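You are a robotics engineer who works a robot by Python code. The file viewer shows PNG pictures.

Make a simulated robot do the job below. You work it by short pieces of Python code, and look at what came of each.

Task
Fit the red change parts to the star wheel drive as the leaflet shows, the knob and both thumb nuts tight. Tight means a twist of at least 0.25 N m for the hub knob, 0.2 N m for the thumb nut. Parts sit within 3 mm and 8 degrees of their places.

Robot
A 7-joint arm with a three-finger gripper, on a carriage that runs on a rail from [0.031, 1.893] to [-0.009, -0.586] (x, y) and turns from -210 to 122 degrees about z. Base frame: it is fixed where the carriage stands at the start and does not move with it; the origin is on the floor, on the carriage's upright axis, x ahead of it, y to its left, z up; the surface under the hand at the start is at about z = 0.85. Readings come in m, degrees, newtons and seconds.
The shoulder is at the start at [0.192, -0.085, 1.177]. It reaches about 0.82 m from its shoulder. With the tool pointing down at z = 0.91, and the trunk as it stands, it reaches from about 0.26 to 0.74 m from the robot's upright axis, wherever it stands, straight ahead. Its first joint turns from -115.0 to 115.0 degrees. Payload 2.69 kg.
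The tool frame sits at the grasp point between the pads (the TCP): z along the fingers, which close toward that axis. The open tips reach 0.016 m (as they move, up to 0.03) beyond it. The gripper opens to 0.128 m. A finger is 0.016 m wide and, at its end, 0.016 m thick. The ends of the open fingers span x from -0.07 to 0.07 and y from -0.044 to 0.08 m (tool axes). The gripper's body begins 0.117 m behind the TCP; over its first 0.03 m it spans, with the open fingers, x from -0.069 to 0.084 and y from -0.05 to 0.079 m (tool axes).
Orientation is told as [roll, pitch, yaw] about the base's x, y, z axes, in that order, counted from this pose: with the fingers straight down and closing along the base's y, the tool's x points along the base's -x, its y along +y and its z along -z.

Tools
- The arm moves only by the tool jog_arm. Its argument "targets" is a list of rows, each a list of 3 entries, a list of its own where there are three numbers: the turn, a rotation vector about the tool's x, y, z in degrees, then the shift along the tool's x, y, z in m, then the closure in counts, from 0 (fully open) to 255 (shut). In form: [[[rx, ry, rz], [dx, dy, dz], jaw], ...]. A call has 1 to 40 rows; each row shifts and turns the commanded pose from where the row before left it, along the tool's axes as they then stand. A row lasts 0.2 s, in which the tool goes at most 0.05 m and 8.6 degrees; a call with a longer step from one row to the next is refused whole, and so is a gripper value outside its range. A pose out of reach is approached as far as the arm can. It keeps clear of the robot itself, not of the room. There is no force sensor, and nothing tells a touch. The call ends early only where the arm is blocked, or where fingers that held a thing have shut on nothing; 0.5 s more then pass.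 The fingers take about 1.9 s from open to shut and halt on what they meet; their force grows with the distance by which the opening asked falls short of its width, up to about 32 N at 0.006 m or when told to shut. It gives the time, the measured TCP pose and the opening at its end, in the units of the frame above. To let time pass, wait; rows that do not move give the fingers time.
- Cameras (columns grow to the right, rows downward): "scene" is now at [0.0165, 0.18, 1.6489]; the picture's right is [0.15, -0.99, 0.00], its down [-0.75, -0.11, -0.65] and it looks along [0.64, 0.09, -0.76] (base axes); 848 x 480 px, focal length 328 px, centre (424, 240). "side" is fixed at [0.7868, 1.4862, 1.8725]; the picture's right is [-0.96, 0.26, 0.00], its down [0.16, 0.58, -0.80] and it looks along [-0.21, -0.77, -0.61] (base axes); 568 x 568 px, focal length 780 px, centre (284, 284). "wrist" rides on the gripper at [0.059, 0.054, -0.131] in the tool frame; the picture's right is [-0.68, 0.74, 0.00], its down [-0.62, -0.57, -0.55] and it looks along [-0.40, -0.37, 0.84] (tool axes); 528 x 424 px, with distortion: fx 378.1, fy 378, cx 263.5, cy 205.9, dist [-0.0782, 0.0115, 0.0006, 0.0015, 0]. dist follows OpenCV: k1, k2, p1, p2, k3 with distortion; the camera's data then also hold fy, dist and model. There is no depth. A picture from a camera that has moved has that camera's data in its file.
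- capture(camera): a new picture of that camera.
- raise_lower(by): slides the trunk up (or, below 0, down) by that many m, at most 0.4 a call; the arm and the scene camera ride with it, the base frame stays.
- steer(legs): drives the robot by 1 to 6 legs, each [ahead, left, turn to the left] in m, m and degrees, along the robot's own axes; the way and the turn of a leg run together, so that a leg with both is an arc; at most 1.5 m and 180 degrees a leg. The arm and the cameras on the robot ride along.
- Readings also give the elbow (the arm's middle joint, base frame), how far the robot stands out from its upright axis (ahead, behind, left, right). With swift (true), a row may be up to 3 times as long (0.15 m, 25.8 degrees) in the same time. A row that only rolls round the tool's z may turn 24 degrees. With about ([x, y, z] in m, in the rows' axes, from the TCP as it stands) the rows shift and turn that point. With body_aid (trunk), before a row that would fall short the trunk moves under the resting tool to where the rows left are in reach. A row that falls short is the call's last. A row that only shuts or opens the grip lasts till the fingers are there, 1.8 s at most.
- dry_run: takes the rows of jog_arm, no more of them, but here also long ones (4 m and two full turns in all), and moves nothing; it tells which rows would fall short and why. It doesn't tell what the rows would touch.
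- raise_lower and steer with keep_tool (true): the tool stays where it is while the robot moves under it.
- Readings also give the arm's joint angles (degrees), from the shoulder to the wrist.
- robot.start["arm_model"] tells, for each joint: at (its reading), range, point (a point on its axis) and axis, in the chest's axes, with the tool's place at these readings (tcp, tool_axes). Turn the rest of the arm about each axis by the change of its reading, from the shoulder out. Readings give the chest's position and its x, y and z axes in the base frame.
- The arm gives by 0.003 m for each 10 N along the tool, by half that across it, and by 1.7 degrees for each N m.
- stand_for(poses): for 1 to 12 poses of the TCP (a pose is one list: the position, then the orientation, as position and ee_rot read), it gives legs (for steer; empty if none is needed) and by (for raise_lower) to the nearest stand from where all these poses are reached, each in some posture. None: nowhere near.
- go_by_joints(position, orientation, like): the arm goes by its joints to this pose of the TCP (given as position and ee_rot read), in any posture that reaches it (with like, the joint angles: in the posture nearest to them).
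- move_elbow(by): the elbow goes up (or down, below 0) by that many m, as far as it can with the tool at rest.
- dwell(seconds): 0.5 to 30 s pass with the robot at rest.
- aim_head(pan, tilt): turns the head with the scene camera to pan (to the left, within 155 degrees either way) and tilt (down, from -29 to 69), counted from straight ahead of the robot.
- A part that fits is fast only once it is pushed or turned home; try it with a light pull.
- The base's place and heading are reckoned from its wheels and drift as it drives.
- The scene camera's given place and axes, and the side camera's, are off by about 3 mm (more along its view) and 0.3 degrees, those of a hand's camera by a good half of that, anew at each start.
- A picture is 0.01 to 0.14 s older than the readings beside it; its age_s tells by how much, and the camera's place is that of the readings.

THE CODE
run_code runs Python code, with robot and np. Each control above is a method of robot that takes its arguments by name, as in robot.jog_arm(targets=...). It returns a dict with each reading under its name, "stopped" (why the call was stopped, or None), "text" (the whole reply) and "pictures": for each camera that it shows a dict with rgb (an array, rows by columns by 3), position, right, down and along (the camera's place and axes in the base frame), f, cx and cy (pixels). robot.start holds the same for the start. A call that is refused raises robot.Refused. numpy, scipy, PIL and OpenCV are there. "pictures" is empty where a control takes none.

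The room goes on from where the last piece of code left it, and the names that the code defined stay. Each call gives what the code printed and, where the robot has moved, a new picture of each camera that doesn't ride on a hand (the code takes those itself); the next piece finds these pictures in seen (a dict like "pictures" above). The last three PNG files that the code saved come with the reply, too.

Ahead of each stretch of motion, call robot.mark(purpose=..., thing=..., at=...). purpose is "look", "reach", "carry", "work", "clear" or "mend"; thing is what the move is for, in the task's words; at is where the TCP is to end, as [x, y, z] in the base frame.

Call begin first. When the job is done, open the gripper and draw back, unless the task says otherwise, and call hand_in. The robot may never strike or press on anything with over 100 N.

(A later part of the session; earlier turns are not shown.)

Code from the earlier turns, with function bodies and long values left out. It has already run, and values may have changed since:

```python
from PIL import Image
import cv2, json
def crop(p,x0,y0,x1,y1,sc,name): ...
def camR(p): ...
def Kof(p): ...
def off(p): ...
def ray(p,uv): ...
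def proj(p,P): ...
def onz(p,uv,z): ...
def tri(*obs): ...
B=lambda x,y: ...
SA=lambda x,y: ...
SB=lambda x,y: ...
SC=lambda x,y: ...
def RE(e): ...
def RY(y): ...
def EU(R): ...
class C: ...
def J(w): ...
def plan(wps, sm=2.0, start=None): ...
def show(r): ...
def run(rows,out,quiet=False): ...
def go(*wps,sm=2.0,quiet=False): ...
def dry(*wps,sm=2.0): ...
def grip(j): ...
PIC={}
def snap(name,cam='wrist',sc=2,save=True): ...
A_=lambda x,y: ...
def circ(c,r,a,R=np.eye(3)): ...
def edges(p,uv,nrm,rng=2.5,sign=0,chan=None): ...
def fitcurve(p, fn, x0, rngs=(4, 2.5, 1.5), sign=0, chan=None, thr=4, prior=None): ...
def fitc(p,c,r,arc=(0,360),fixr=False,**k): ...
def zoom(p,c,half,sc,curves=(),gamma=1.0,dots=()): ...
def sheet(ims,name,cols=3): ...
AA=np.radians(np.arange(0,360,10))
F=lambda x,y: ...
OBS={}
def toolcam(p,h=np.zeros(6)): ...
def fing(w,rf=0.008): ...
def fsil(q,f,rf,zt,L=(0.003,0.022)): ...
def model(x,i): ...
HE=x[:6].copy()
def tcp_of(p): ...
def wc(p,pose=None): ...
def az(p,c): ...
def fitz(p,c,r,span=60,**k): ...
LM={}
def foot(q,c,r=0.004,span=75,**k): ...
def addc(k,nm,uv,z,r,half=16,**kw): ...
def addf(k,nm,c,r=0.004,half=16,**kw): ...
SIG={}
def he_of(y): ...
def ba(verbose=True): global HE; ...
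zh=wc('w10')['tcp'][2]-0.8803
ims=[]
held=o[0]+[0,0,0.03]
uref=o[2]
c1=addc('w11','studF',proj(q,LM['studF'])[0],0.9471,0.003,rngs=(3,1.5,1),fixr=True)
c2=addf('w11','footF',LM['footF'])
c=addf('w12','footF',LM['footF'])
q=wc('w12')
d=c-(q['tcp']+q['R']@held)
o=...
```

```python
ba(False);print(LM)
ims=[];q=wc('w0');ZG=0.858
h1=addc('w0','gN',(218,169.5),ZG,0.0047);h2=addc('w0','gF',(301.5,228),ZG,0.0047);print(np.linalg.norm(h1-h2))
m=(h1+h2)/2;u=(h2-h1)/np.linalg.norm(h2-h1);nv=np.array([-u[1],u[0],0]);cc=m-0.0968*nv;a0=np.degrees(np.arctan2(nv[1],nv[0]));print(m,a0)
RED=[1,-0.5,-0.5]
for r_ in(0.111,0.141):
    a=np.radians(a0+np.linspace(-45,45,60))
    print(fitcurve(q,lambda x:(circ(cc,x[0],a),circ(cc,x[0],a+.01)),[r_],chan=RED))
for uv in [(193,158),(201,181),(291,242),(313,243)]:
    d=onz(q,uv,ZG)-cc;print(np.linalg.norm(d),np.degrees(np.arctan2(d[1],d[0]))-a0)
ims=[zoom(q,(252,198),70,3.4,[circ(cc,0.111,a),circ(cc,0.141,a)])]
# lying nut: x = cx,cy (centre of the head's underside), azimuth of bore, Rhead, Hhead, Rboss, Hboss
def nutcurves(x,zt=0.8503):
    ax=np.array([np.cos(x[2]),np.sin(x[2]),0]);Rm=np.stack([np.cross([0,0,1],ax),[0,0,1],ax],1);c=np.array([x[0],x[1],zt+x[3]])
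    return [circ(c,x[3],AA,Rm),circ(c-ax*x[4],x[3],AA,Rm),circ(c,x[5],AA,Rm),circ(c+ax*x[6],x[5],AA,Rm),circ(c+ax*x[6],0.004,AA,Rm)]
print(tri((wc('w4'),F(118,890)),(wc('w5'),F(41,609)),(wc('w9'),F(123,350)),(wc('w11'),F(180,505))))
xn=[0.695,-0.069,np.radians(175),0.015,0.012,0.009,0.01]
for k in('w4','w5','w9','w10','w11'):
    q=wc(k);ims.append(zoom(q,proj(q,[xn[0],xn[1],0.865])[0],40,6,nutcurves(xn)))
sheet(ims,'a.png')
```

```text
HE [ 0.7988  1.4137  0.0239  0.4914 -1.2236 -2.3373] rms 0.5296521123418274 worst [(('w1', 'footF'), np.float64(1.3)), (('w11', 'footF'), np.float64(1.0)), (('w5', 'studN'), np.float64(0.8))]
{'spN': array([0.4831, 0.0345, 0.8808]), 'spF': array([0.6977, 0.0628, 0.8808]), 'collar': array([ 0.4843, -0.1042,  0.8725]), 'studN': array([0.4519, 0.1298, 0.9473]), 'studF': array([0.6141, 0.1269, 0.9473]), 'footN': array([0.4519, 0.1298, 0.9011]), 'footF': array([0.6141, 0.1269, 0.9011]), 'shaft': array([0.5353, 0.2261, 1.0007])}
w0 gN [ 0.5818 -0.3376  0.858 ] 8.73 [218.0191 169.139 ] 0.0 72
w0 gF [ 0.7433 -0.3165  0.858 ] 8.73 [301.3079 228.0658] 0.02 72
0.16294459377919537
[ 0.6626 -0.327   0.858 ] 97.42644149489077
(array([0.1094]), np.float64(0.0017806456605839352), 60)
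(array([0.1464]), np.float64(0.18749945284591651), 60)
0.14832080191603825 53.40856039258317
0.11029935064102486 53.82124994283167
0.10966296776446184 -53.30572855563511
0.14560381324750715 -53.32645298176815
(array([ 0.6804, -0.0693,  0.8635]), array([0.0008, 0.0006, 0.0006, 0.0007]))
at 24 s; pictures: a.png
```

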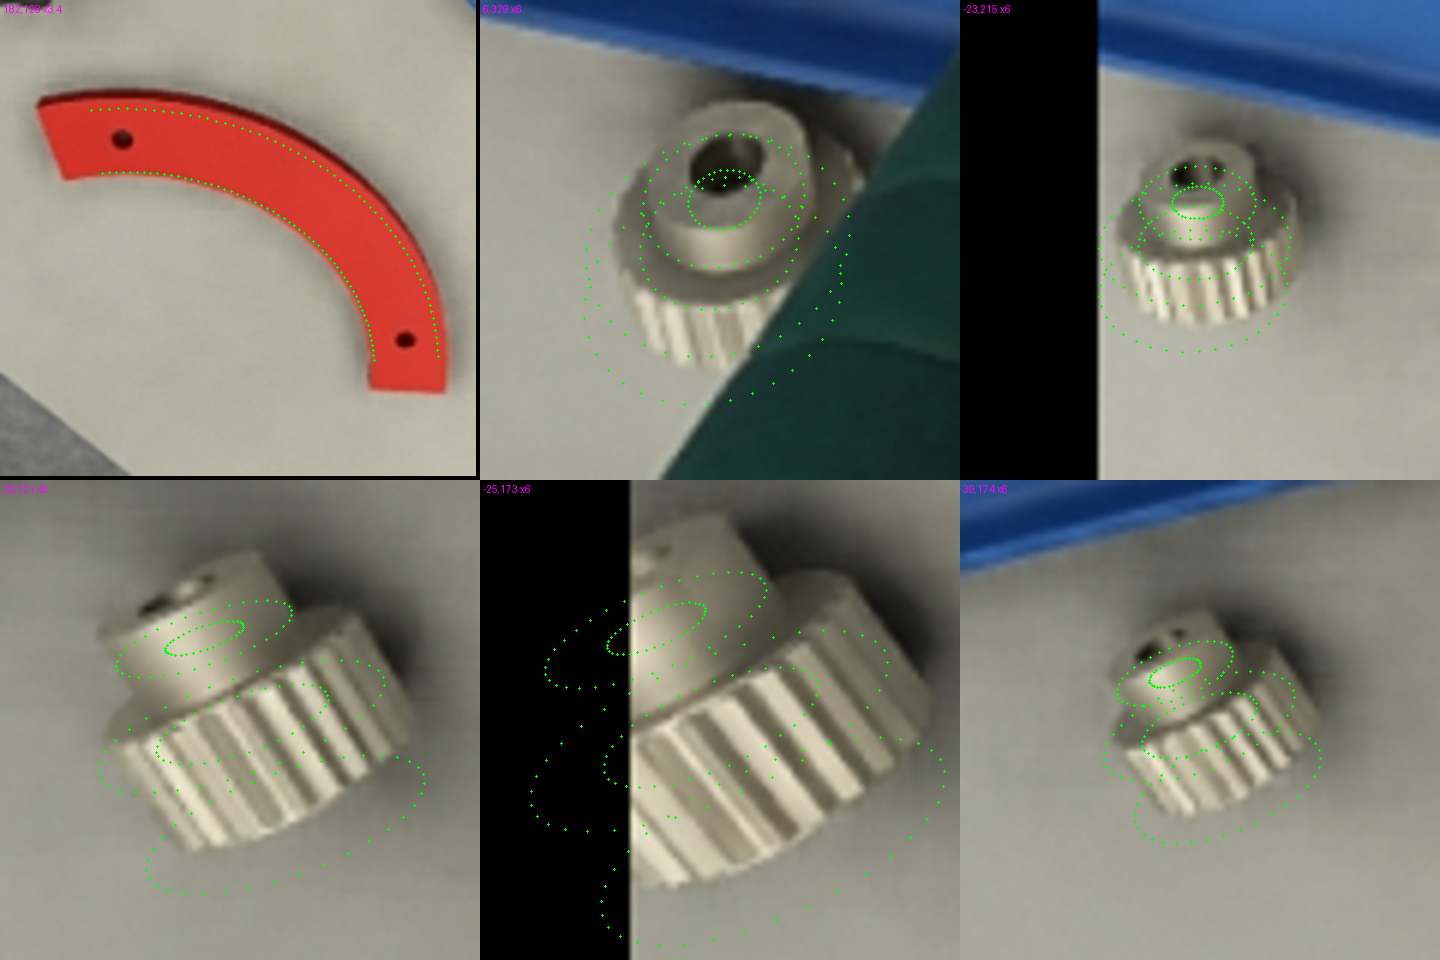

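```python
xn=[0.6900,-0.0685,np.radians(184),0.014,0.012,0.009,0.010]
ims=[]
for k in('w4','w5','w9','w10','w11','w14'):
    q=wc(k);ims.append(zoom(q,proj(q,[xn[0],xn[1],0.865])[0],34,7,nutcurves(xn)))
sheet(ims,'a.png')
```

```text
at 24 s; pictures: a.png
```

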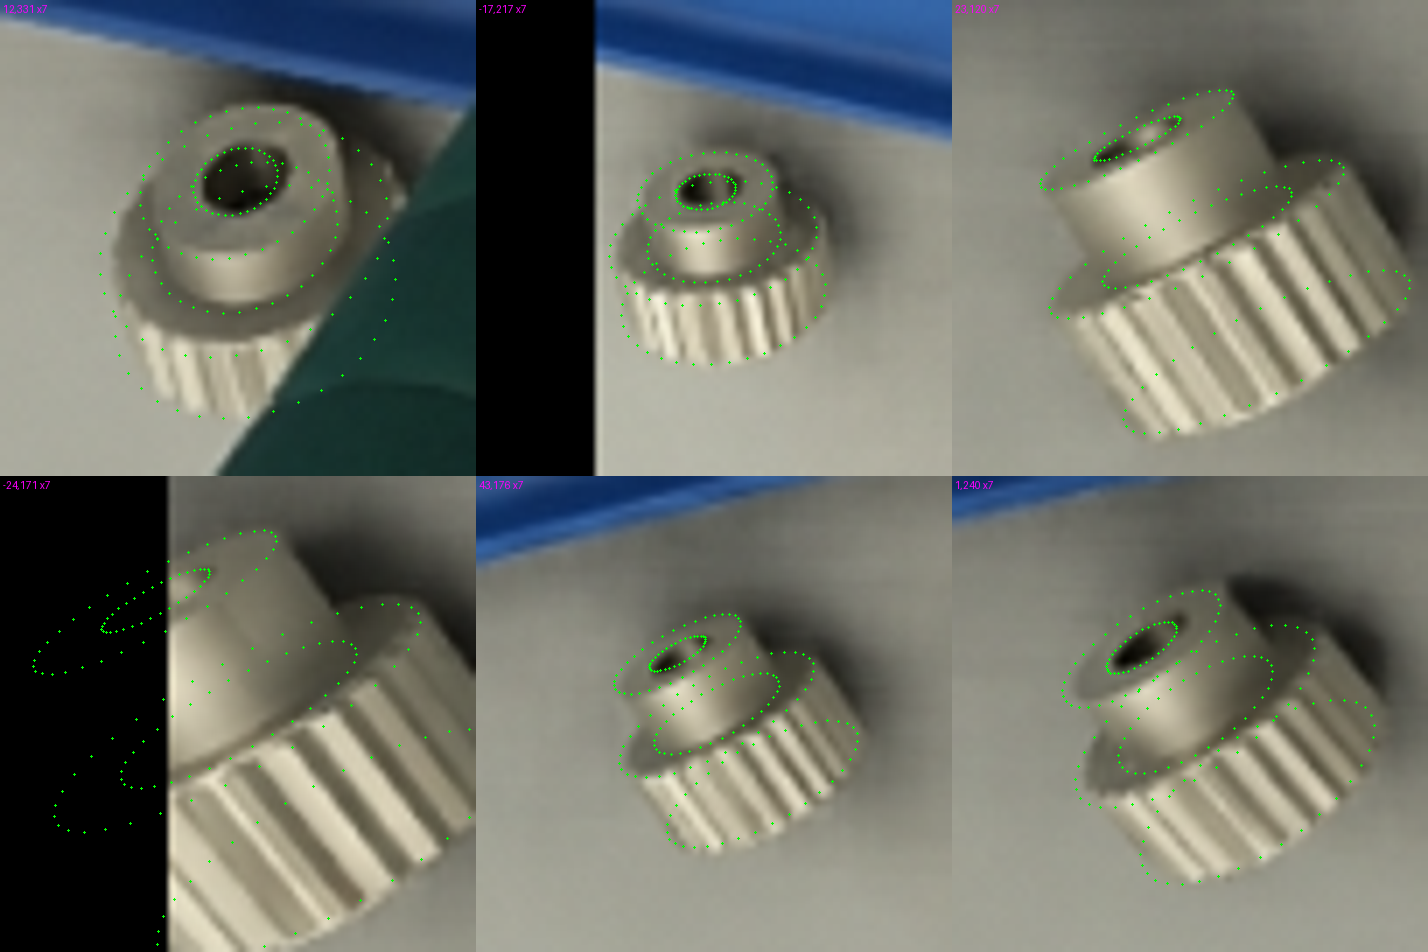

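```python
gp=cc+0.1151*nv;print(gp)
W=[dict(p=[C.p[0],C.p[1],0.995]),dict(p=[0.63,-0.09,1.0],R=RY(-42),j=J(0.055),w=8.4),dict(p=[gp[0],gp[1],0.955],R=RY(a0-210),j=J(0.078),w=8.4)]
dry(*W,dict(p=[gp[0],gp[1],0.8815]))
robot.mark(purpose='clear',thing='far spacer',at=[C.p[0],C.p[1],0.99])
grip(J(0.036))
robot.mark(purpose='reach',thing='red guide',at=[gp[0],gp[1],0.8815])
r=go(*W)
snap('w15',sc=2.5)
```

```text
[ 0.6602 -0.3089  0.858 ]
23 rows: every row is in reach
t 24.8 pos [0.6125, 0.1276, 0.9406] rot [0.0, -0.1, 30.3] w 0.0356 q [3.0, -21.9, 46.9, 90.3, -13.1, 49.7, -24.3] stop None | err mm [-0.3  0.5  0.1] deg [ 0.05 -0.09  0.3 ]
t 29.7 pos [0.6606, -0.3092, 0.956] rot [0.1, 0.1, -112.5] w 0.077 q [24.1, 4.0, 71.3, 32.1, -27.1, 91.5, 57.2] stop None | err mm [ 0.4 -0.3  1. ] deg [ 0.05 -0.13  0.07]
at 30 s; pictures: scene, side, w15.png
```

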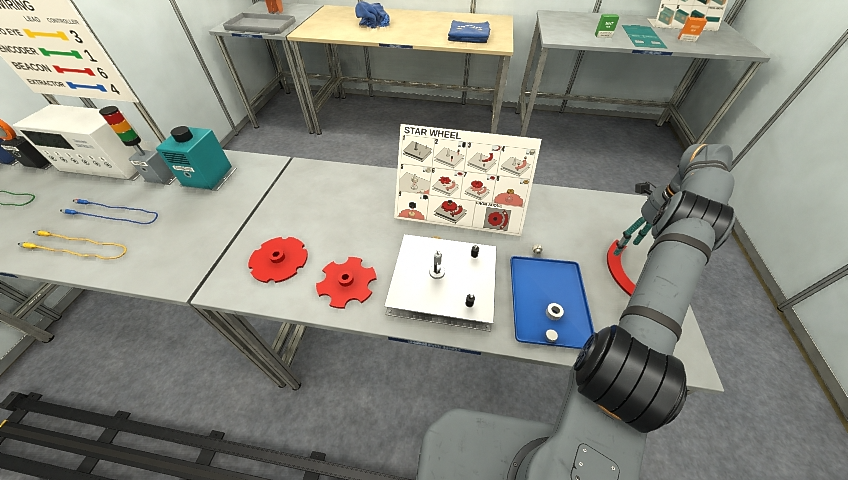

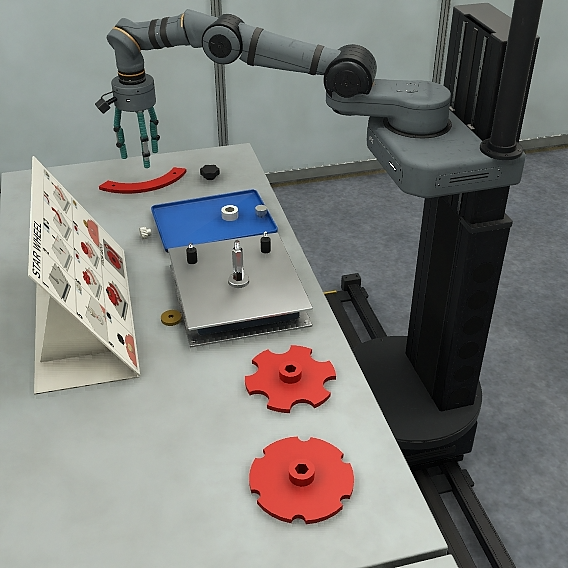

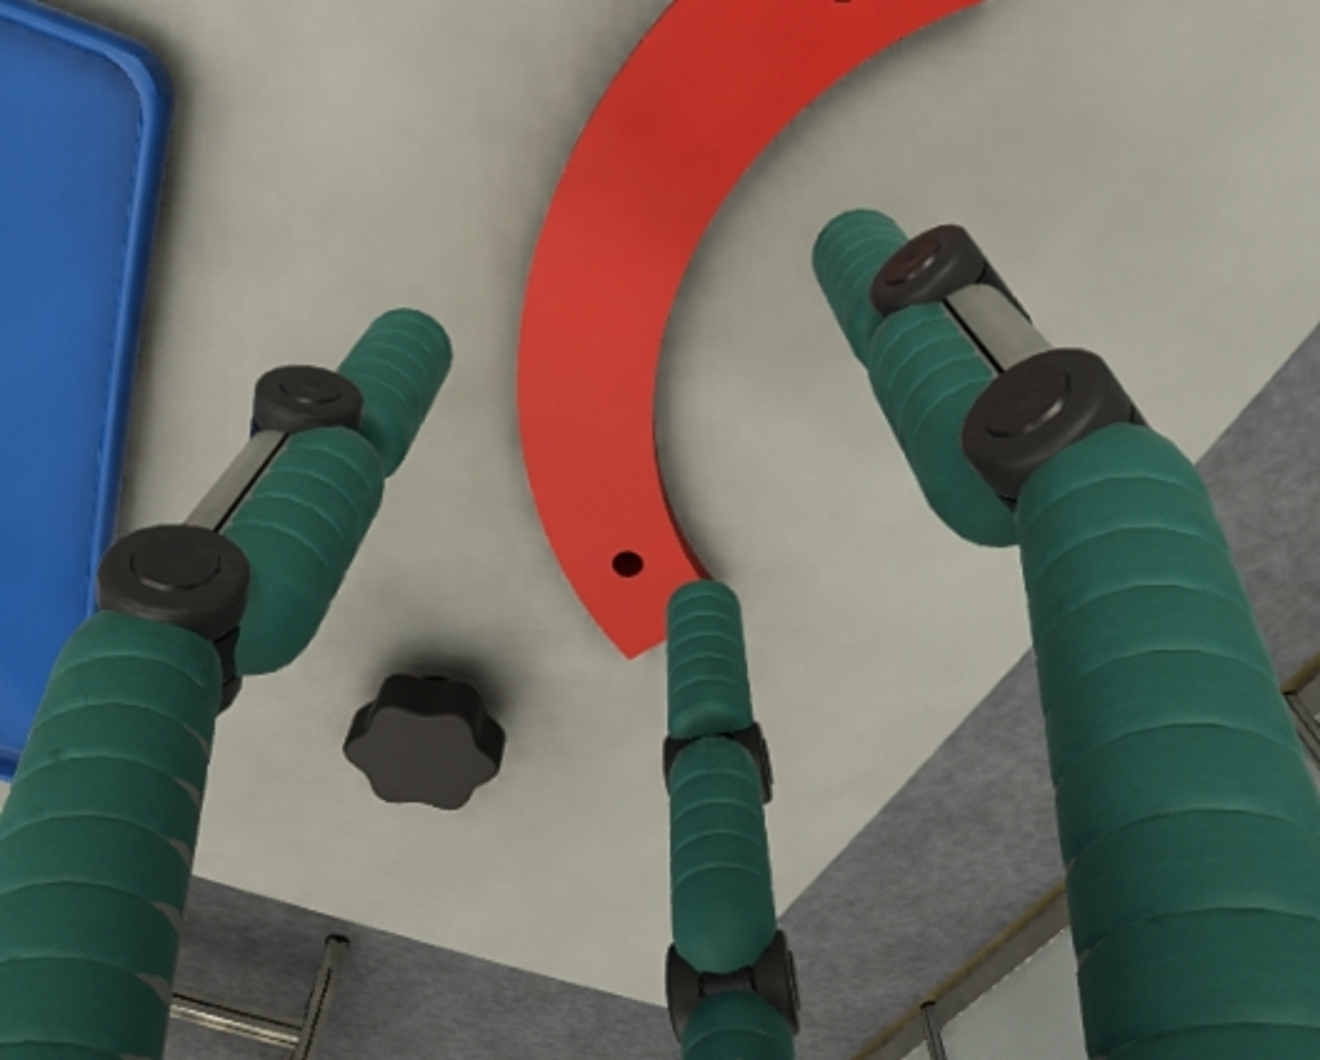

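```python
ims=[];addc('w15','gN',F(627,564),ZG,0.0045)
LM['gN']=h1;OBS.pop(('w0','gF'));ba(False);print(LM['gN'],onz(wc('w0'),(301.3079,228.0658),LM['gN'][2]))
q=wc('w15');ZG=LM['gN'][2]
def gmodel(x,z,ang_o=(-25,50),ang_i=(-45,20)):
    c=[x[0],x[1],z];ao=np.radians(a0+np.linspace(*ang_o,80));ai=np.radians(a0+np.linspace(*ang_i,80))
    return np.r_[circ(c,x[2],ao),circ(c,x[3],ai)],np.r_[circ(c,x[2],ao+.001),circ(c,x[3],ai-.001)]
for z in (ZG,0.8585,0.8605):
    x,e,n=fitcurve(q,lambda x:gmodel(x,z),[cc[0],cc[1],0.1455,0.1095],chan=RED,rngs=(6,3,2));hb=onz(q,OBS[('w15','gN')],z)
    print(z,x,e,n,'Rh',np.linalg.norm(hb[:2]-x[:2]),'mid angle',np.degrees(np.arctan2(*(hb[:2]-x[:2])[::-1])-np.arcsin(0.0811/np.linalg.norm(hb[:2]-x[:2]))),'chord w0',np.linalg.norm(onz(wc('w0'),(301.3079,228.0658),z)-onz(wc('w0'),OBS[('w0','gN')],z)))
print(q['tcp']-C.p)
print('knob',tri((wc('w0'),(184.5,113)),(q,F(423,760))))
```

```text
w15 gN [ 0.5776 -0.3374  0.858 ] 9.25 [251.0864 225.7278] 0.02 72
HE [ 0.7936  1.4225  0.0271  0.7033 -1.0785 -2.194 ] rms 0.511591417666871 worst [(('w1', 'footF'), np.float64(1.3)), (('w11', 'footF'), np.float64(1.0)), (('w5', 'studN'), np.float64(0.8))]
[ 0.5804 -0.336   0.8622] [ 0.7406 -0.3151  0.8622]
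0.8621515875432796 [ 0.6729 -0.4206  0.1441  0.1082] 0.014296466179495579 160 Rh 0.12528036417080599 mid angle 97.19853616398088 chord w0 0.16154651955981852
0.8585 [ 0.6719 -0.423   0.1464  0.1099] 0.008904587462137532 160 Rh 0.12729942450741757 mid angle 97.97182125806106 chord w0 0.1627860555944803
0.8605 [ 0.6724 -0.4217  0.1452  0.109 ] 0.02025103786335032 160 Rh 0.1262062658172731 mid angle 97.5490040016366 chord w0 0.16210715305142454
[-0.0001  0.0002  0.0011]
knob (array([ 0.4914, -0.303 ,  0.8777]), array([0.0006, 0.0006]))
at 30 s; pictures: none, as the robot has not moved
```

```python
robot.mark(purpose='reach',thing='red guide',at=[0.6574,-0.3082,0.8815])
r=go(dict(p=[0.6574,-0.3082,0.91],v=0.03),dict(p=[0.6574,-0.3082,0.8815],v=0.015))
snap('w16',save=False)
GRO,GRI,GRH,GH=0.1452,0.109,0.1262,np.radians(40)
def gfull(x,R=np.eye(3),ao=(-25,50),ai=(-45,20),sgn=1):
    # x: centre xyz, mid angle, tilt rx, ry (about the grasp region)
    A=lambda t:x[3]+sgn*np.radians(np.linspace(*t,80));hb=circ([0,0,0],GRH,np.array([x[3]+sgn*GH]))[0]
    P=np.r_[circ([0,0,0],GRO,A(ao)),circ([0,0,0],GRI,A(ai)),circ(hb,0.0046,AA)];Q=np.r_[circ([0,0,0],GRO,A(ao)+.001),circ([0,0,0],GRI,A(ai)-.001),circ(hb,0.0046,AA-.01)]
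    return P+x[:3],Q+x[:3]
q=wc('w16');x,e,n=fitcurve(q,lambda x:gfull(x),[0.6724,-0.4217,0.8605,np.radians(97.5)],chan=RED,rngs=(6,3,2),thr=15);print(x,np.degrees(x[3]),e,n,q['tcp'])
r=grip(255)
snap('w17',sc=2.5)
```

```text
t 31.3 pos [0.6578, -0.3072, 0.8833] rot [0.1, 0.1, -112.6] w 0.077 q [22.3, 6.5, 78.1, 34.9, -22.3, 79.1, 61.2] stop None | err mm [0.4 1.  1.8] deg [ 0.05 -0.13 -0.03]
[ 0.6726 -0.4213  0.8605  1.7011] 97.46346448463878 0.12482223135688511 196 [ 0.6582 -0.3079  0.8829]
t 32.4 pos [0.6578, -0.3071, 0.8833] rot [0.1, 0.2, -112.6] w 0.0596 q [22.4, 6.5, 78.2, 34.9, -22.3, 79.2, 61.2] stop None | err mm [0.4 1.1 1.8] deg [ 0.15 -0.17 -0.03]
at 32 s; pictures: scene, side, w17.png
```

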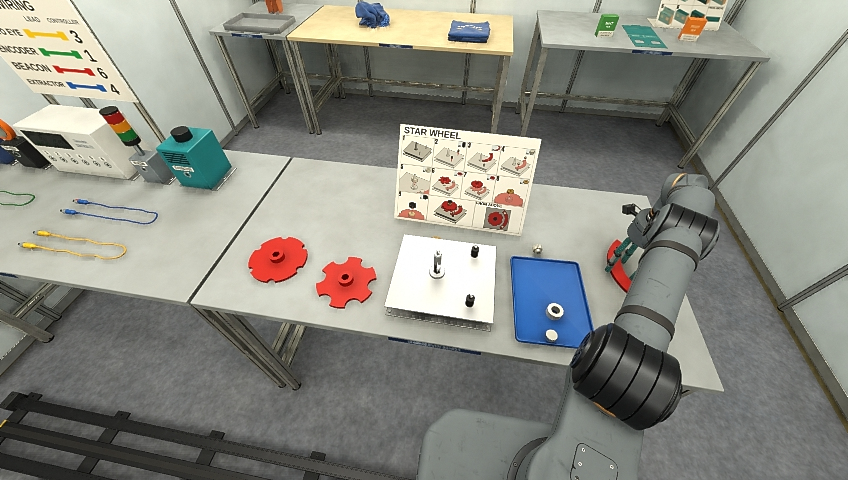

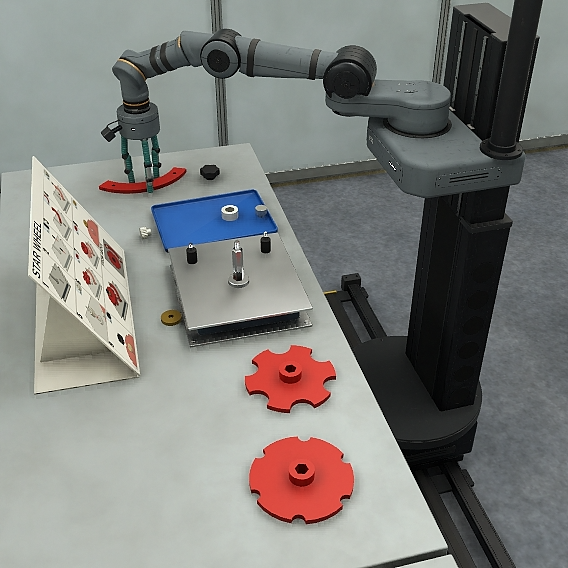

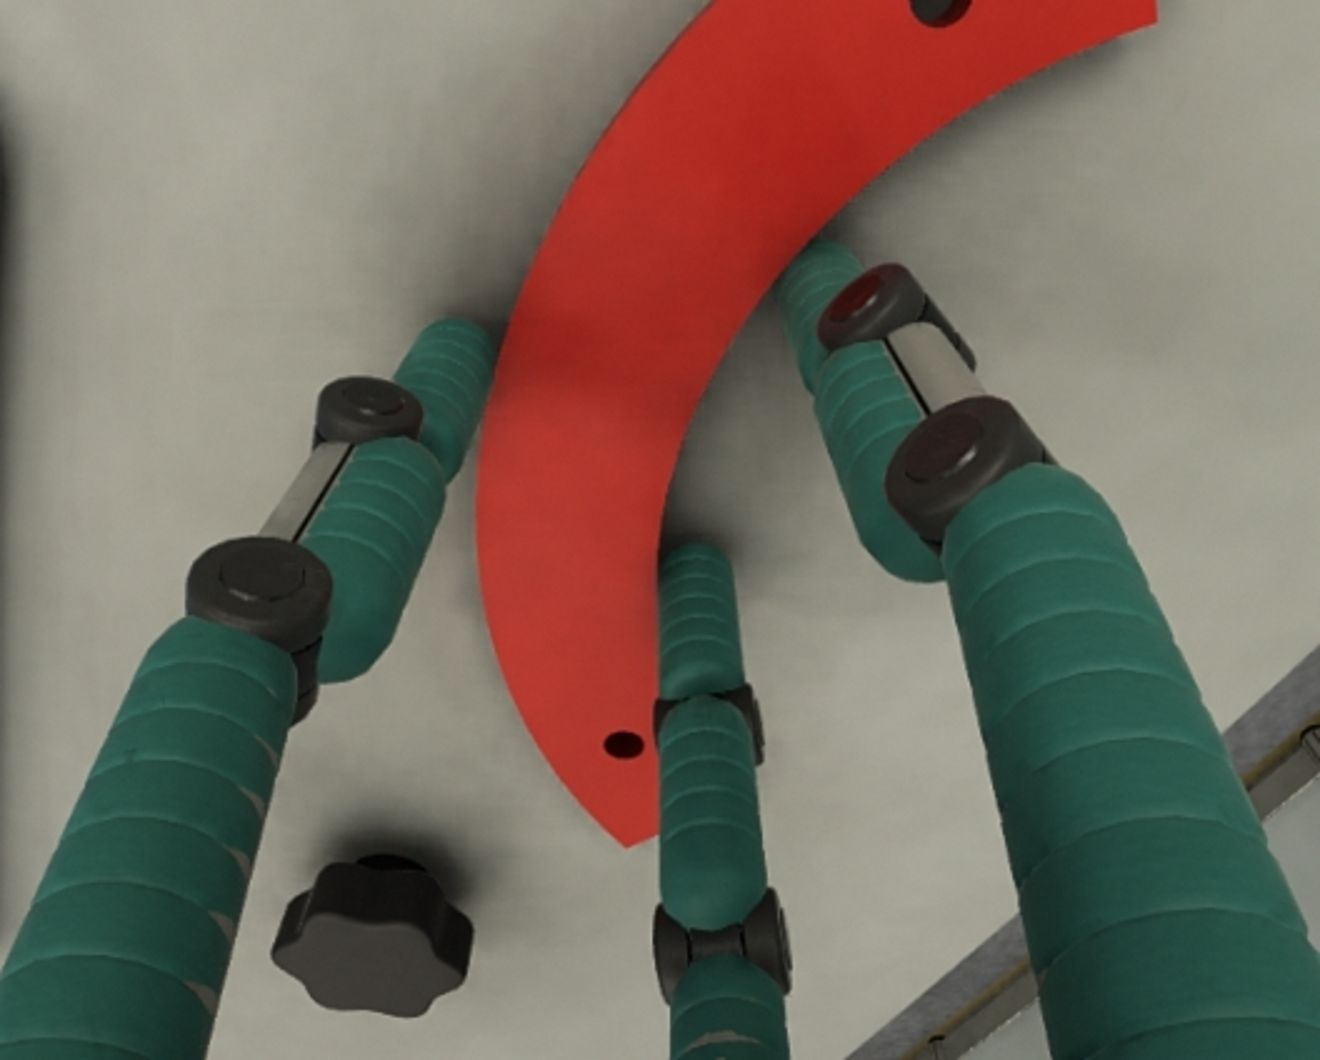

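```python
def gholes(k,z=0.0224):
    q=toolcam(PIC[k],HE)
    a=fitc(q,onz(q,F(940,0),z),0.0046,fixr=True,chan=RED,thr=15);b=fitc(q,onz(q,F(623,744),z),0.0046,chan=RED,thr=15)
    print(k,a[0],a[2],a[3:],b[0],b[1],b[2],'chord',np.linalg.norm(a[0]-b[0]));return a[0],b[0]
hA,hB=gholes('w17')
def gtarget(hA,hB):
    d=RY(0)@(hB-hA);e=LM['studF']-LM['studN'];y=np.degrees(np.arctan2(e[1],e[0])-np.arctan2(d[1],d[0]))
    return (LM['studN']+LM['studF'])/2-RY(y)@((hA+hB)/2+[0,0,0.010]),y
tg,yw=gtarget(hA,hB);print(tg,yw)
robot.mark(purpose='carry',thing='red guide',at=[tg[0],tg[1],tg[2]-0.0162])
W=[dict(p=C.p+[0,0,0.015],v=0.015),dict(p=C.p+[-0.005,0.005,0.075]),dict(p=[0.59,-0.11,1.02],R=RY(-28),w=8.4),dict(p=[tg[0],tg[1],1.025],R=RY(yw),w=8.4)]
dry(*W)
r=go(*W)
snap('w18',sc=2.5);gholes('w18')
```

```text
w17 [0.0247 0.0791 0.0224] [376.5924  -2.4926] (np.float64(0.11), 28) [-0.0566 -0.0621  0.0224] 0.004435093235279376 [249.6564 298.1448] chord 0.16292528509052984
[0.5321 0.1103 0.9798] 59.07018660301417
26 rows: every row is in reach
t 38.0 pos [0.5325, 0.1112, 1.0256] rot [0.1, -0.4, 59.0] w 0.0596 q [6.5, -28.2, 24.1, 110.5, -13.4, 52.6, -51.4] stop None | err mm [0.4 0.9 0.6] deg [ 0.39 -0.12 -0.07]
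w18 [0.0246 0.079  0.0224] [376.4788  -2.2391] (np.float64(0.22), 28) [-0.0566 -0.0621  0.0224] 0.004453940538432507 [249.7362 298.1891] chord 0.16285607798607352
at 38 s; pictures: scene, side, w18.png
```

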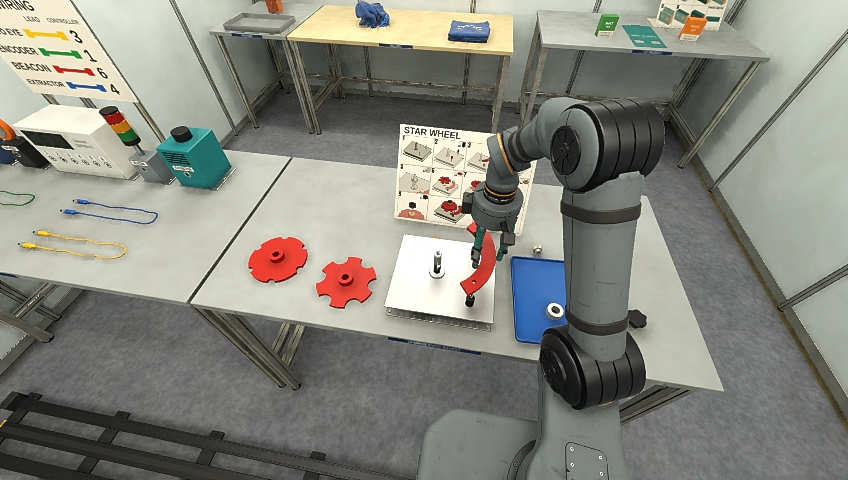

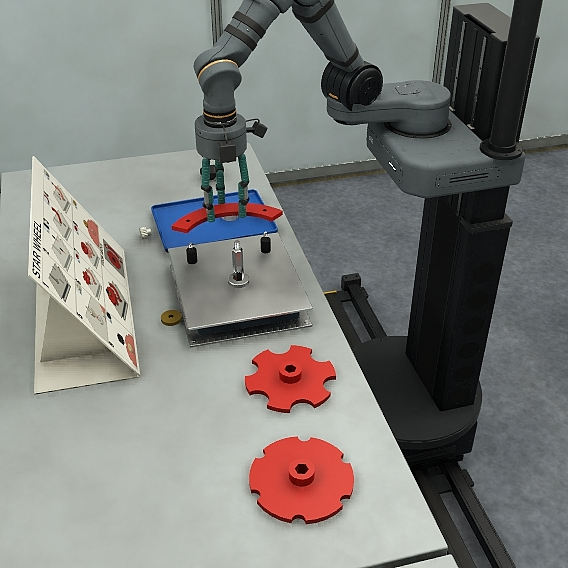

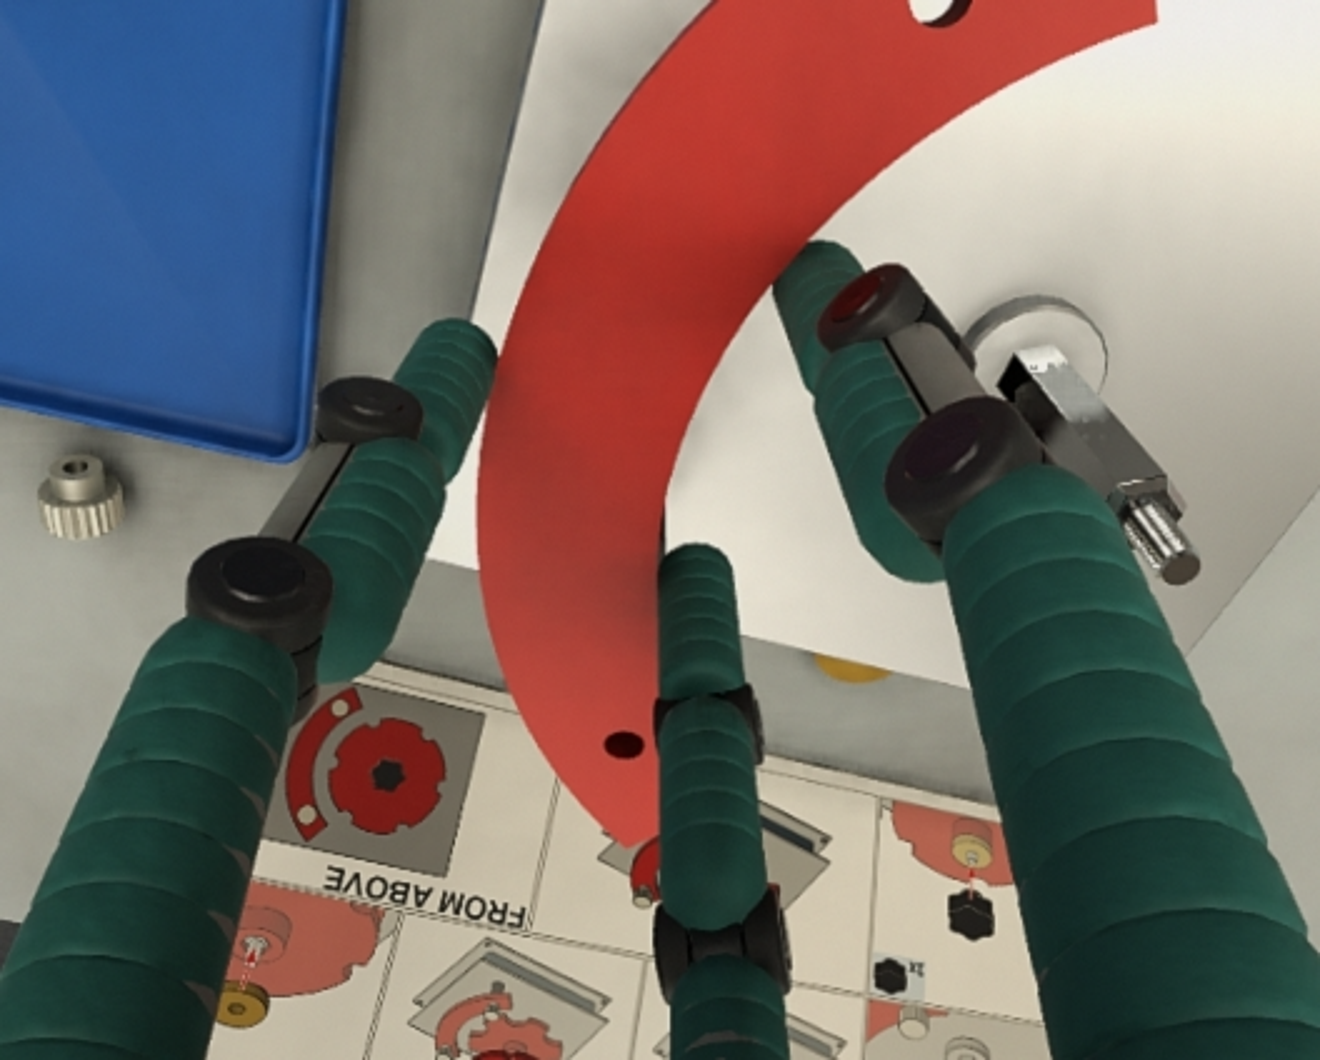

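```python
ims=[];addc('w18','shaft',F(1181,567),1.0,0.004)
# leaflet plane from three corners of the grey square and its sheet
P1=tri((wc('w1'),F(511,624)),(wc('w2'),F(439,943)),(wc('w9'),F(564,532)))
P2=tri((wc('w1'),F(483,743)),(wc('w9'),F(576,788)),(wc('w11'),F(479,794)))
P3=tri((wc('w1'),F(641,659)),(wc('w2'),F(624,981)),(wc('w18'),F(484,714)))
P4=tri((wc('w5'),F(851,1001)),(wc('w18'),F(971,915)));print(P1,P2,P3,P4)
lx=np.array([0.7675-0.7512,0.3941+0.0277,0]);lx/=np.linalg.norm(lx);ly=P2[0]-P1[0];ly-=lx*(ly@lx);ly/=np.linalg.norm(ly);LO=P1[0];print(lx,ly)
RES=0.0005;gx,gy=np.meshgrid(np.arange(-0.06,0.30,RES),np.arange(-0.025,0.2,RES));GP=LO+gx[...,None]*lx+gy[...,None]*ly
def rect(k):
    q=wc(k);c=(GP.reshape(-1,3)-q['position'])@camR(q).T;uv=proj(q,GP.reshape(-1,3)).reshape(gx.shape+(2,)).astype(np.float32)-0.5
    ok=((np.hypot(c[:,0],c[:,1])/np.abs(c[:,2])<1.05)&(c[:,2]>0)).reshape(gx.shape)&(uv[...,0]>1)&(uv[...,0]<526)&(uv[...,1]>1)&(uv[...,1]<422)
    return cv2.remap(np.asarray(q['rgb']).astype(np.float32),uv[...,0],uv[...,1],cv2.INTER_CUBIC)*ok[...,None],ok
RC={k:rect(k) for k in['w1','w2','w5','w6','w8','w9','w11','w12','w14','w18']}
sheet([Image.fromarray(np.clip(v[0],0,255).astype(np.uint8)[::-1,::-1]).resize((480,300)) for v in RC.values()],'a.png')
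```

```text
w18 shaft [0.5356 0.2283 1.    ] 8.2 [472.6335 228.0118] 0.06 58
(array([0.7554, 0.0237, 0.8661]), array([0.0004, 0.0002, 0.0003])) (array([0.7878, 0.0233, 0.9266]), array([0.0001, 0.0004, 0.0003])) (array([0.759 , 0.1004, 0.8655]), array([0.    , 0.0004, 0.0004])) (array([0.7849, 0.3365, 0.9044]), array([0.0001, 0.0001]))
[0.0386 0.9993 0.    ] [ 0.472  -0.0182  0.8814]
at 38 s; pictures: a.png
```

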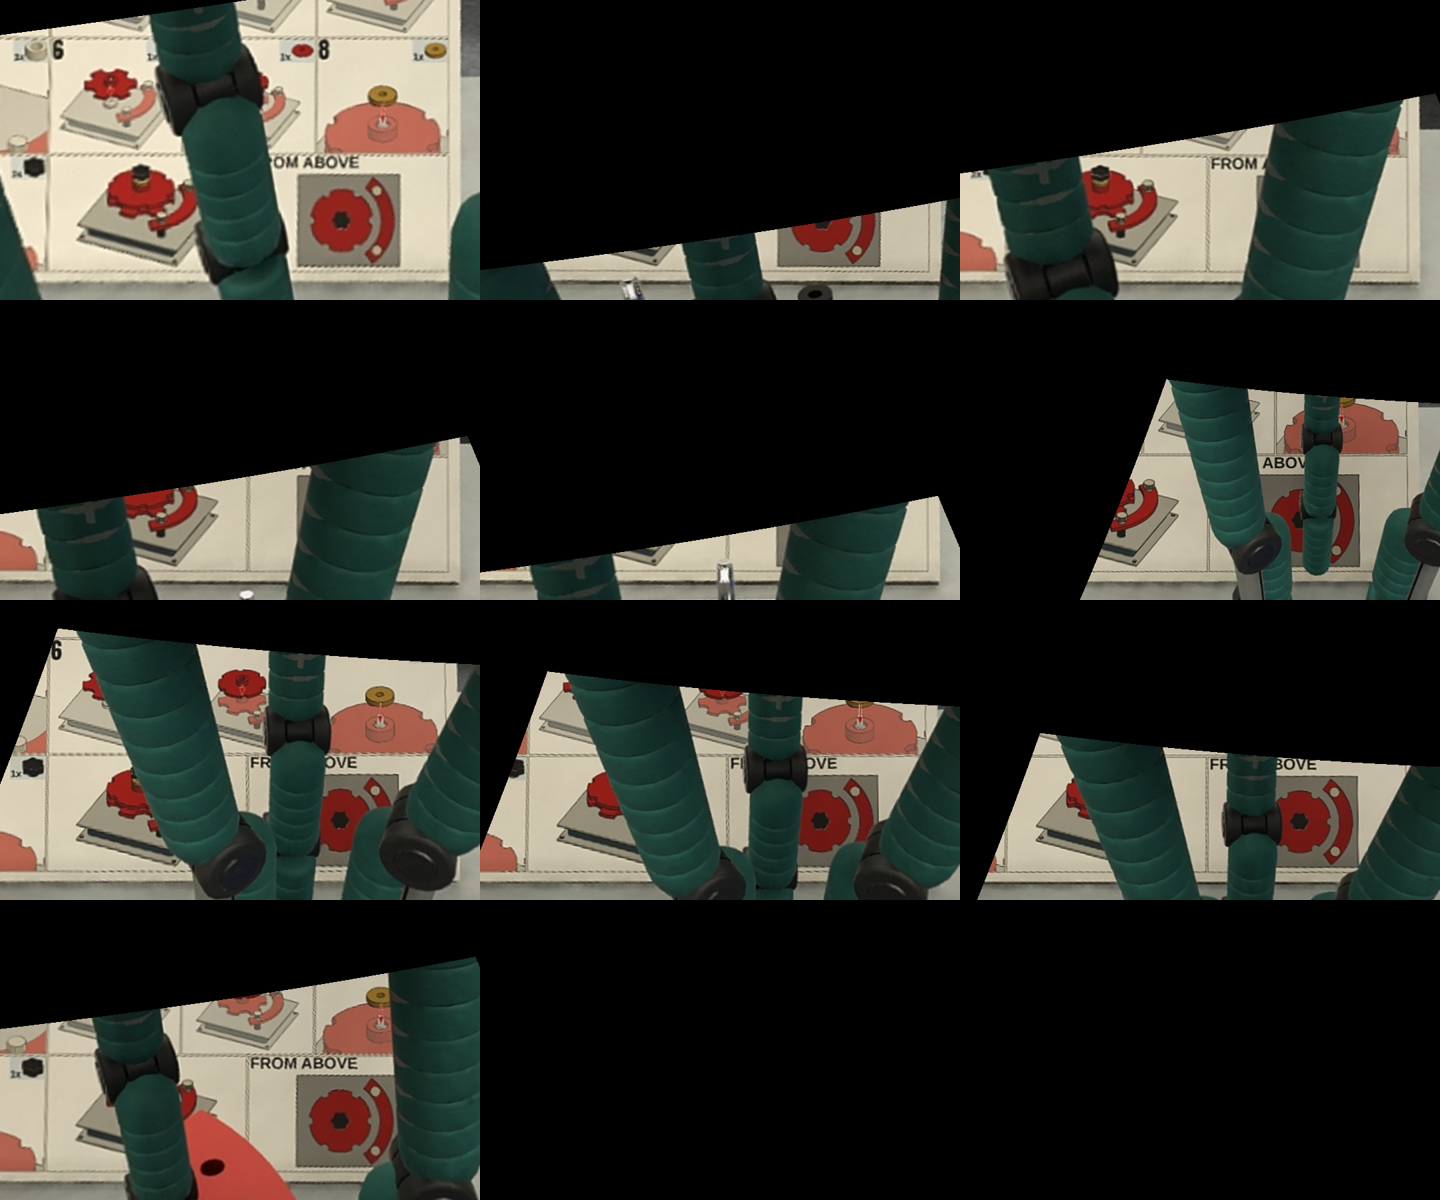

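```python
def gray(k):
    if k not in RC: RC[k]=rect(k)
    return cv2.GaussianBlur(RC[k][0][...,1],(0,0),1.6)
TPL={}
for i,(k,x_,y_) in enumerate([('w18',376,193),('w18',376,251),('w18',339,221),('w18',297,264),('w18',298,175),('w18',258,164),('w18',346,164),('w1',382,96),('w1',79,240),('w1',160,262),('w5',188,186),('w1',33,167),('w5',156,230),('w5',212,220)]):
    cx_,cy_=int(gx.shape[1]-x_*1.5),int(gx.shape[0]-y_*1.5);TPL['L%d'%i]=(cx_,cy_,gray(k)[cy_-13:cy_+14,cx_-13:cx_+14].copy());LM['L%d'%i]=GP[cy_,cx_]
def leaf(k):
    RC[k]=rect(k);g=gray(k);q=wc(k);n=0
    for nm,(cx_,cy_,T) in TPL.items():
        if not RC[k][1][cy_-15:cy_+16,cx_-15:cx_+16].all(): continue
        m=cv2.matchTemplate(g[cy_-22:cy_+23,cx_-22:cx_+23],T,cv2.TM_CCOEFF_NORMED);j,i=np.unravel_index(m.argmax(),m.shape)
        if m.max()<0.955 or min(i,j)<1 or max(i,j)>17: continue
        sp=lambda a,b,c:0.5*(a-c)/(a-2*b+c)
        dx,dy=i-9+sp(*m[j,i-1:i+2]),j-9+sp(*m[j-1:j+2,i])
        OBS[(k,nm)]=proj(q,GP[cy_,cx_]+RES*(dx*lx+dy*ly))[0];SIG[(k,nm)]=0.15;n+=1
    return n
print({k:leaf(k) for k in list(RC)+['w10','w7','w13']})
def addbore(k):
    q=wc(k);ax=np.array([np.cos(xn[2]),np.sin(xn[2]),0]);Rm=np.stack([np.cross([0,0,1],ax),[0,0,1],ax],1);c0=LM['bore']
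    cf=lambda x:c0+Rm@[x[0],x[1],0]
    x,e,n=fitcurve(q,lambda x:(circ(cf(x),x[2],AA,Rm),circ(cf(x),x[2],AA+.01,Rm)),[0,0,0.0042],rngs=(2,1.5,1));print(k,'bore',cf(x),x[2],e,n);OBS[(k,'bore')]=proj(q,cf(x))[0]
LM['bore']=np.array([0.6802,-0.0688,0.864])
for k in('w4','w5','w11','w12','w14','w18'): addbore(k)
ba()
```

```text
{'w1': 10, 'w2': 3, 'w5': 4, 'w6': 3, 'w8': 1, 'w9': 3, 'w11': 7, 'w12': 3, 'w14': 4, 'w18': 11, 'w10': 1, 'w7': 3, 'w13': 3}
w4 bore [ 0.6802 -0.0685  0.8636] 0.004195226581287948 0.08623900869893686 36
w5 bore [ 0.6802 -0.0691  0.8631] 0.004197829133290559 0.12053174584387863 36
w11 bore [ 0.6802 -0.0685  0.8648] 0.00416294531430397 0.052638680297983534 23
w12 bore [ 0.6802 -0.0685  0.8642] 0.004176388142262715 0.049334192487327254 31
w14 bore [ 0.6802 -0.069   0.8631] 0.004154330070474845 0.12143882199491571 36
w18 bore [ 0.6802 -0.069   0.8635] 0.004159283812457927 0.0034214731030459233 36
HE [ 0.6991  1.4635 -0.0424  0.2045 -0.3757 -1.434 ] rms 1.040271664204377 worst [(('w1', 'L9'), np.float64(5.9)), (('w18', 'L10'), np.float64(2.9)), (('w6', 'L9'), np.float64(2.8))]
w0 [-0.  -0.1  0.  -0.2  0.  -0. ] vs cmd [ 0.8 -0.4  0.7] [ 0.2 -0.6  0.1]
w1 [ 0.2 -0.1 -0.4 -0.8 -0.4 -0.4] vs cmd [-1.1 -0.   1.1] [-1.4 -2.3 -1.1]
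w10 [-0.5  0.3 -0.1  0.1 -0.   0.2] vs cmd [-0.2 -0.9 -0.4] [ 0.1 -2.1  3.2]
w11 [-0.3  0.3 -0.1  0.7  0.4 -0.4] vs cmd [0.8 0.5 0.8] [-0.  -3.1  4.3]
w12 [-0.3  0.3  0.4  0.2 -0.2 -0. ] vs cmd [ 0.7  0.4 -0.4] [-0.4 -1.9  3.5]
w13 [ 0.7  0.6  0.3  0.3 -0.4  0.4] vs cmd [0.6 0.8 0.9] [ 0.2 -2.6  3.4]
w14 [ 0.2 -0.5  0.3 -0.1 -0.4  0.4] vs cmd [ 0.2 -0.1 -0.1] [ 0.7 -1.7  3.4]
w15 [ 0.   0.1 -0.   0.  -0.  -0. ] vs cmd [-0.1  0.2  1.1] [ 1.2 -0.5  0.3]
w18 [ 0.3 -0.4 -0.1 -0.2 -0.   0.4] vs cmd [0.8 0.2 0.6] [ 7.  -2.5 -0.6]
w2 [ 0.6 -0.1 -0.2  0.9  0.4  2.1] vs cmd [ 0.7 -0.6 -1. ] [ 0.7 -1.7  1. ]
w3 [-0.3  0.1  0.7  0.4 -1.   0. ] vs cmd [0.5 0.5 2.6] [-4.3 -3.3 -1.1]
w4 [-0.2 -0.6  0.  -0.1  0.  -0.5] vs cmd [ 0.1 -0.5  2.2] [-1.3 -3.1 -2.1]
w5 [-0.5  0.9 -0.2 -0.9 -0.4 -0.2] vs cmd [-1.5  0.1  1. ] [ 1.4 -1.5 -2. ]
w6 [-0.6 -0.2 -0.3 -1.   0.3 -0.3] vs cmd [-0.6 -0.3 -0.2] [ 2.4 -1.7 -1.4]
w7 [ 0.  -0.4 -0.3  0.   0.4 -0.7] vs cmd [ 0.3 -0.   0.1] [ 2.8  1.  -3.1]
w8 [ 0.2  0.1 -0.1 -0.5  0.4 -1.4] vs cmd [ 0.2 -0.1  0.9] [ 2.4 -2.2 -1.3]
w9 [ 0.4 -0.3 -0.1  0.9  0.2  0.1] vs cmd [ 0.6 -0.9  0.3] [ 1.  -1.   2.7]
L0 [0.7842 0.0398 0.9128]
L1 [0.7624 0.0407 0.8753]
L10 [0.7905 0.1811 0.919 ]
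L11 [0.8043 0.2997 0.929 ]
L12 [0.7761 0.2059 0.8897]
L13 [0.7777 0.1636 0.8966]
L2 [0.7731 0.068  0.896 ]
L3 [0.7597 0.0999 0.8674]
L4 [0.793  0.0984 0.9247]
L5 [0.7986 0.1284 0.9319]
L6 [0.7961 0.0621 0.9319]
L7 [0.8203 0.0353 0.9758]
L8 [0.7754 0.2646 0.8825]
L9 [0.7633 0.202  0.8689]
bore [ 0.6804 -0.0696  0.8631]
collar [ 0.4841 -0.104   0.8726]
footF [0.6139 0.1269 0.9011]
footN [0.4518 0.1298 0.9011]
gN [ 0.5802 -0.3361  0.8615]
shaft [0.5291 0.216  1.013 ]
spF [0.6975 0.063  0.8805]
spN [0.483  0.0345 0.8805]
studF [0.6139 0.1269 0.9474]
studN [0.4518 0.1298 0.9474]
at 38 s; pictures: none, as the robot has not moved
```

```python
OBS.pop(('w1','L9'));
hA,hB=gholes('w18',0.0218);tg,yw=gtarget(hA,hB);print(tg,yw)
def gerr(k):
    q=wc(k);o=[LM[l]-q['tcp']-q['R']@(h+[0,0,0.010]) for l,h in(('studN',hA),('studF',hB))];print('stud minus hole, mm',o[0]*1e3,o[1]*1e3);return o
o=gerr('w18');d=(o[0]+o[1])/2
r=go(dict(p=[C.p[0]+0.7*d[0],C.p[1]+0.7*d[1],0.9825],v=0.02))
snap('w19',sc=2.5);print(leaf('w19'));addbore('w19');ba(False);gerr('w19')
q=wc('w19');sdp=snap('s19','side',save=False)
sheet([zoom(q,(376,10),30,10,[circ(LM['studN'],0.003,AA)]),zoom(sdp,(228,240),50,8)],'a.png')
```

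```text
w18 [0.0248 0.079  0.0218] [376.4552  -2.2948] (np.float64(0.24), 28) [-0.056  -0.0616  0.0218] 0.004432708725550061 [249.7368 298.19  ] chord 0.16216362973500656
[0.5323 0.1105 0.9792] 59.102549864087365
stud minus hole, mm [ -0.7554  -0.2957 -46.3229] [ -0.738   -0.106  -46.7096]
t 39.4 pos [0.5314, 0.1096, 0.9829] rot [-0.2, 0.0, 59.0] w 0.0596 q [6.6, -28.8, 29.6, 113.6, -11.3, 42.6, -47.6] stop None | err mm [-0.2 -0.5  0.4] deg [-0.1  -0.17 -0.07]
9
w19 bore [ 0.6805 -0.0706  0.8625] 0.004196567275959065 0.022632848266722634 36
HE [ 0.7031  1.4616 -0.0275  0.3438 -0.4953 -1.3978] rms 0.7508035398468658 worst [(('w6', 'L9'), np.float64(3.3)), (('w18', 'L10'), np.float64(2.6)), (('w11', 'L9'), np.float64(1.6))]
stud minus hole, mm [-0.461  -0.0866 -3.4705] [-0.4705  0.2386 -4.1328]
at 39 s; pictures: scene, side, w19.png, a.png
```

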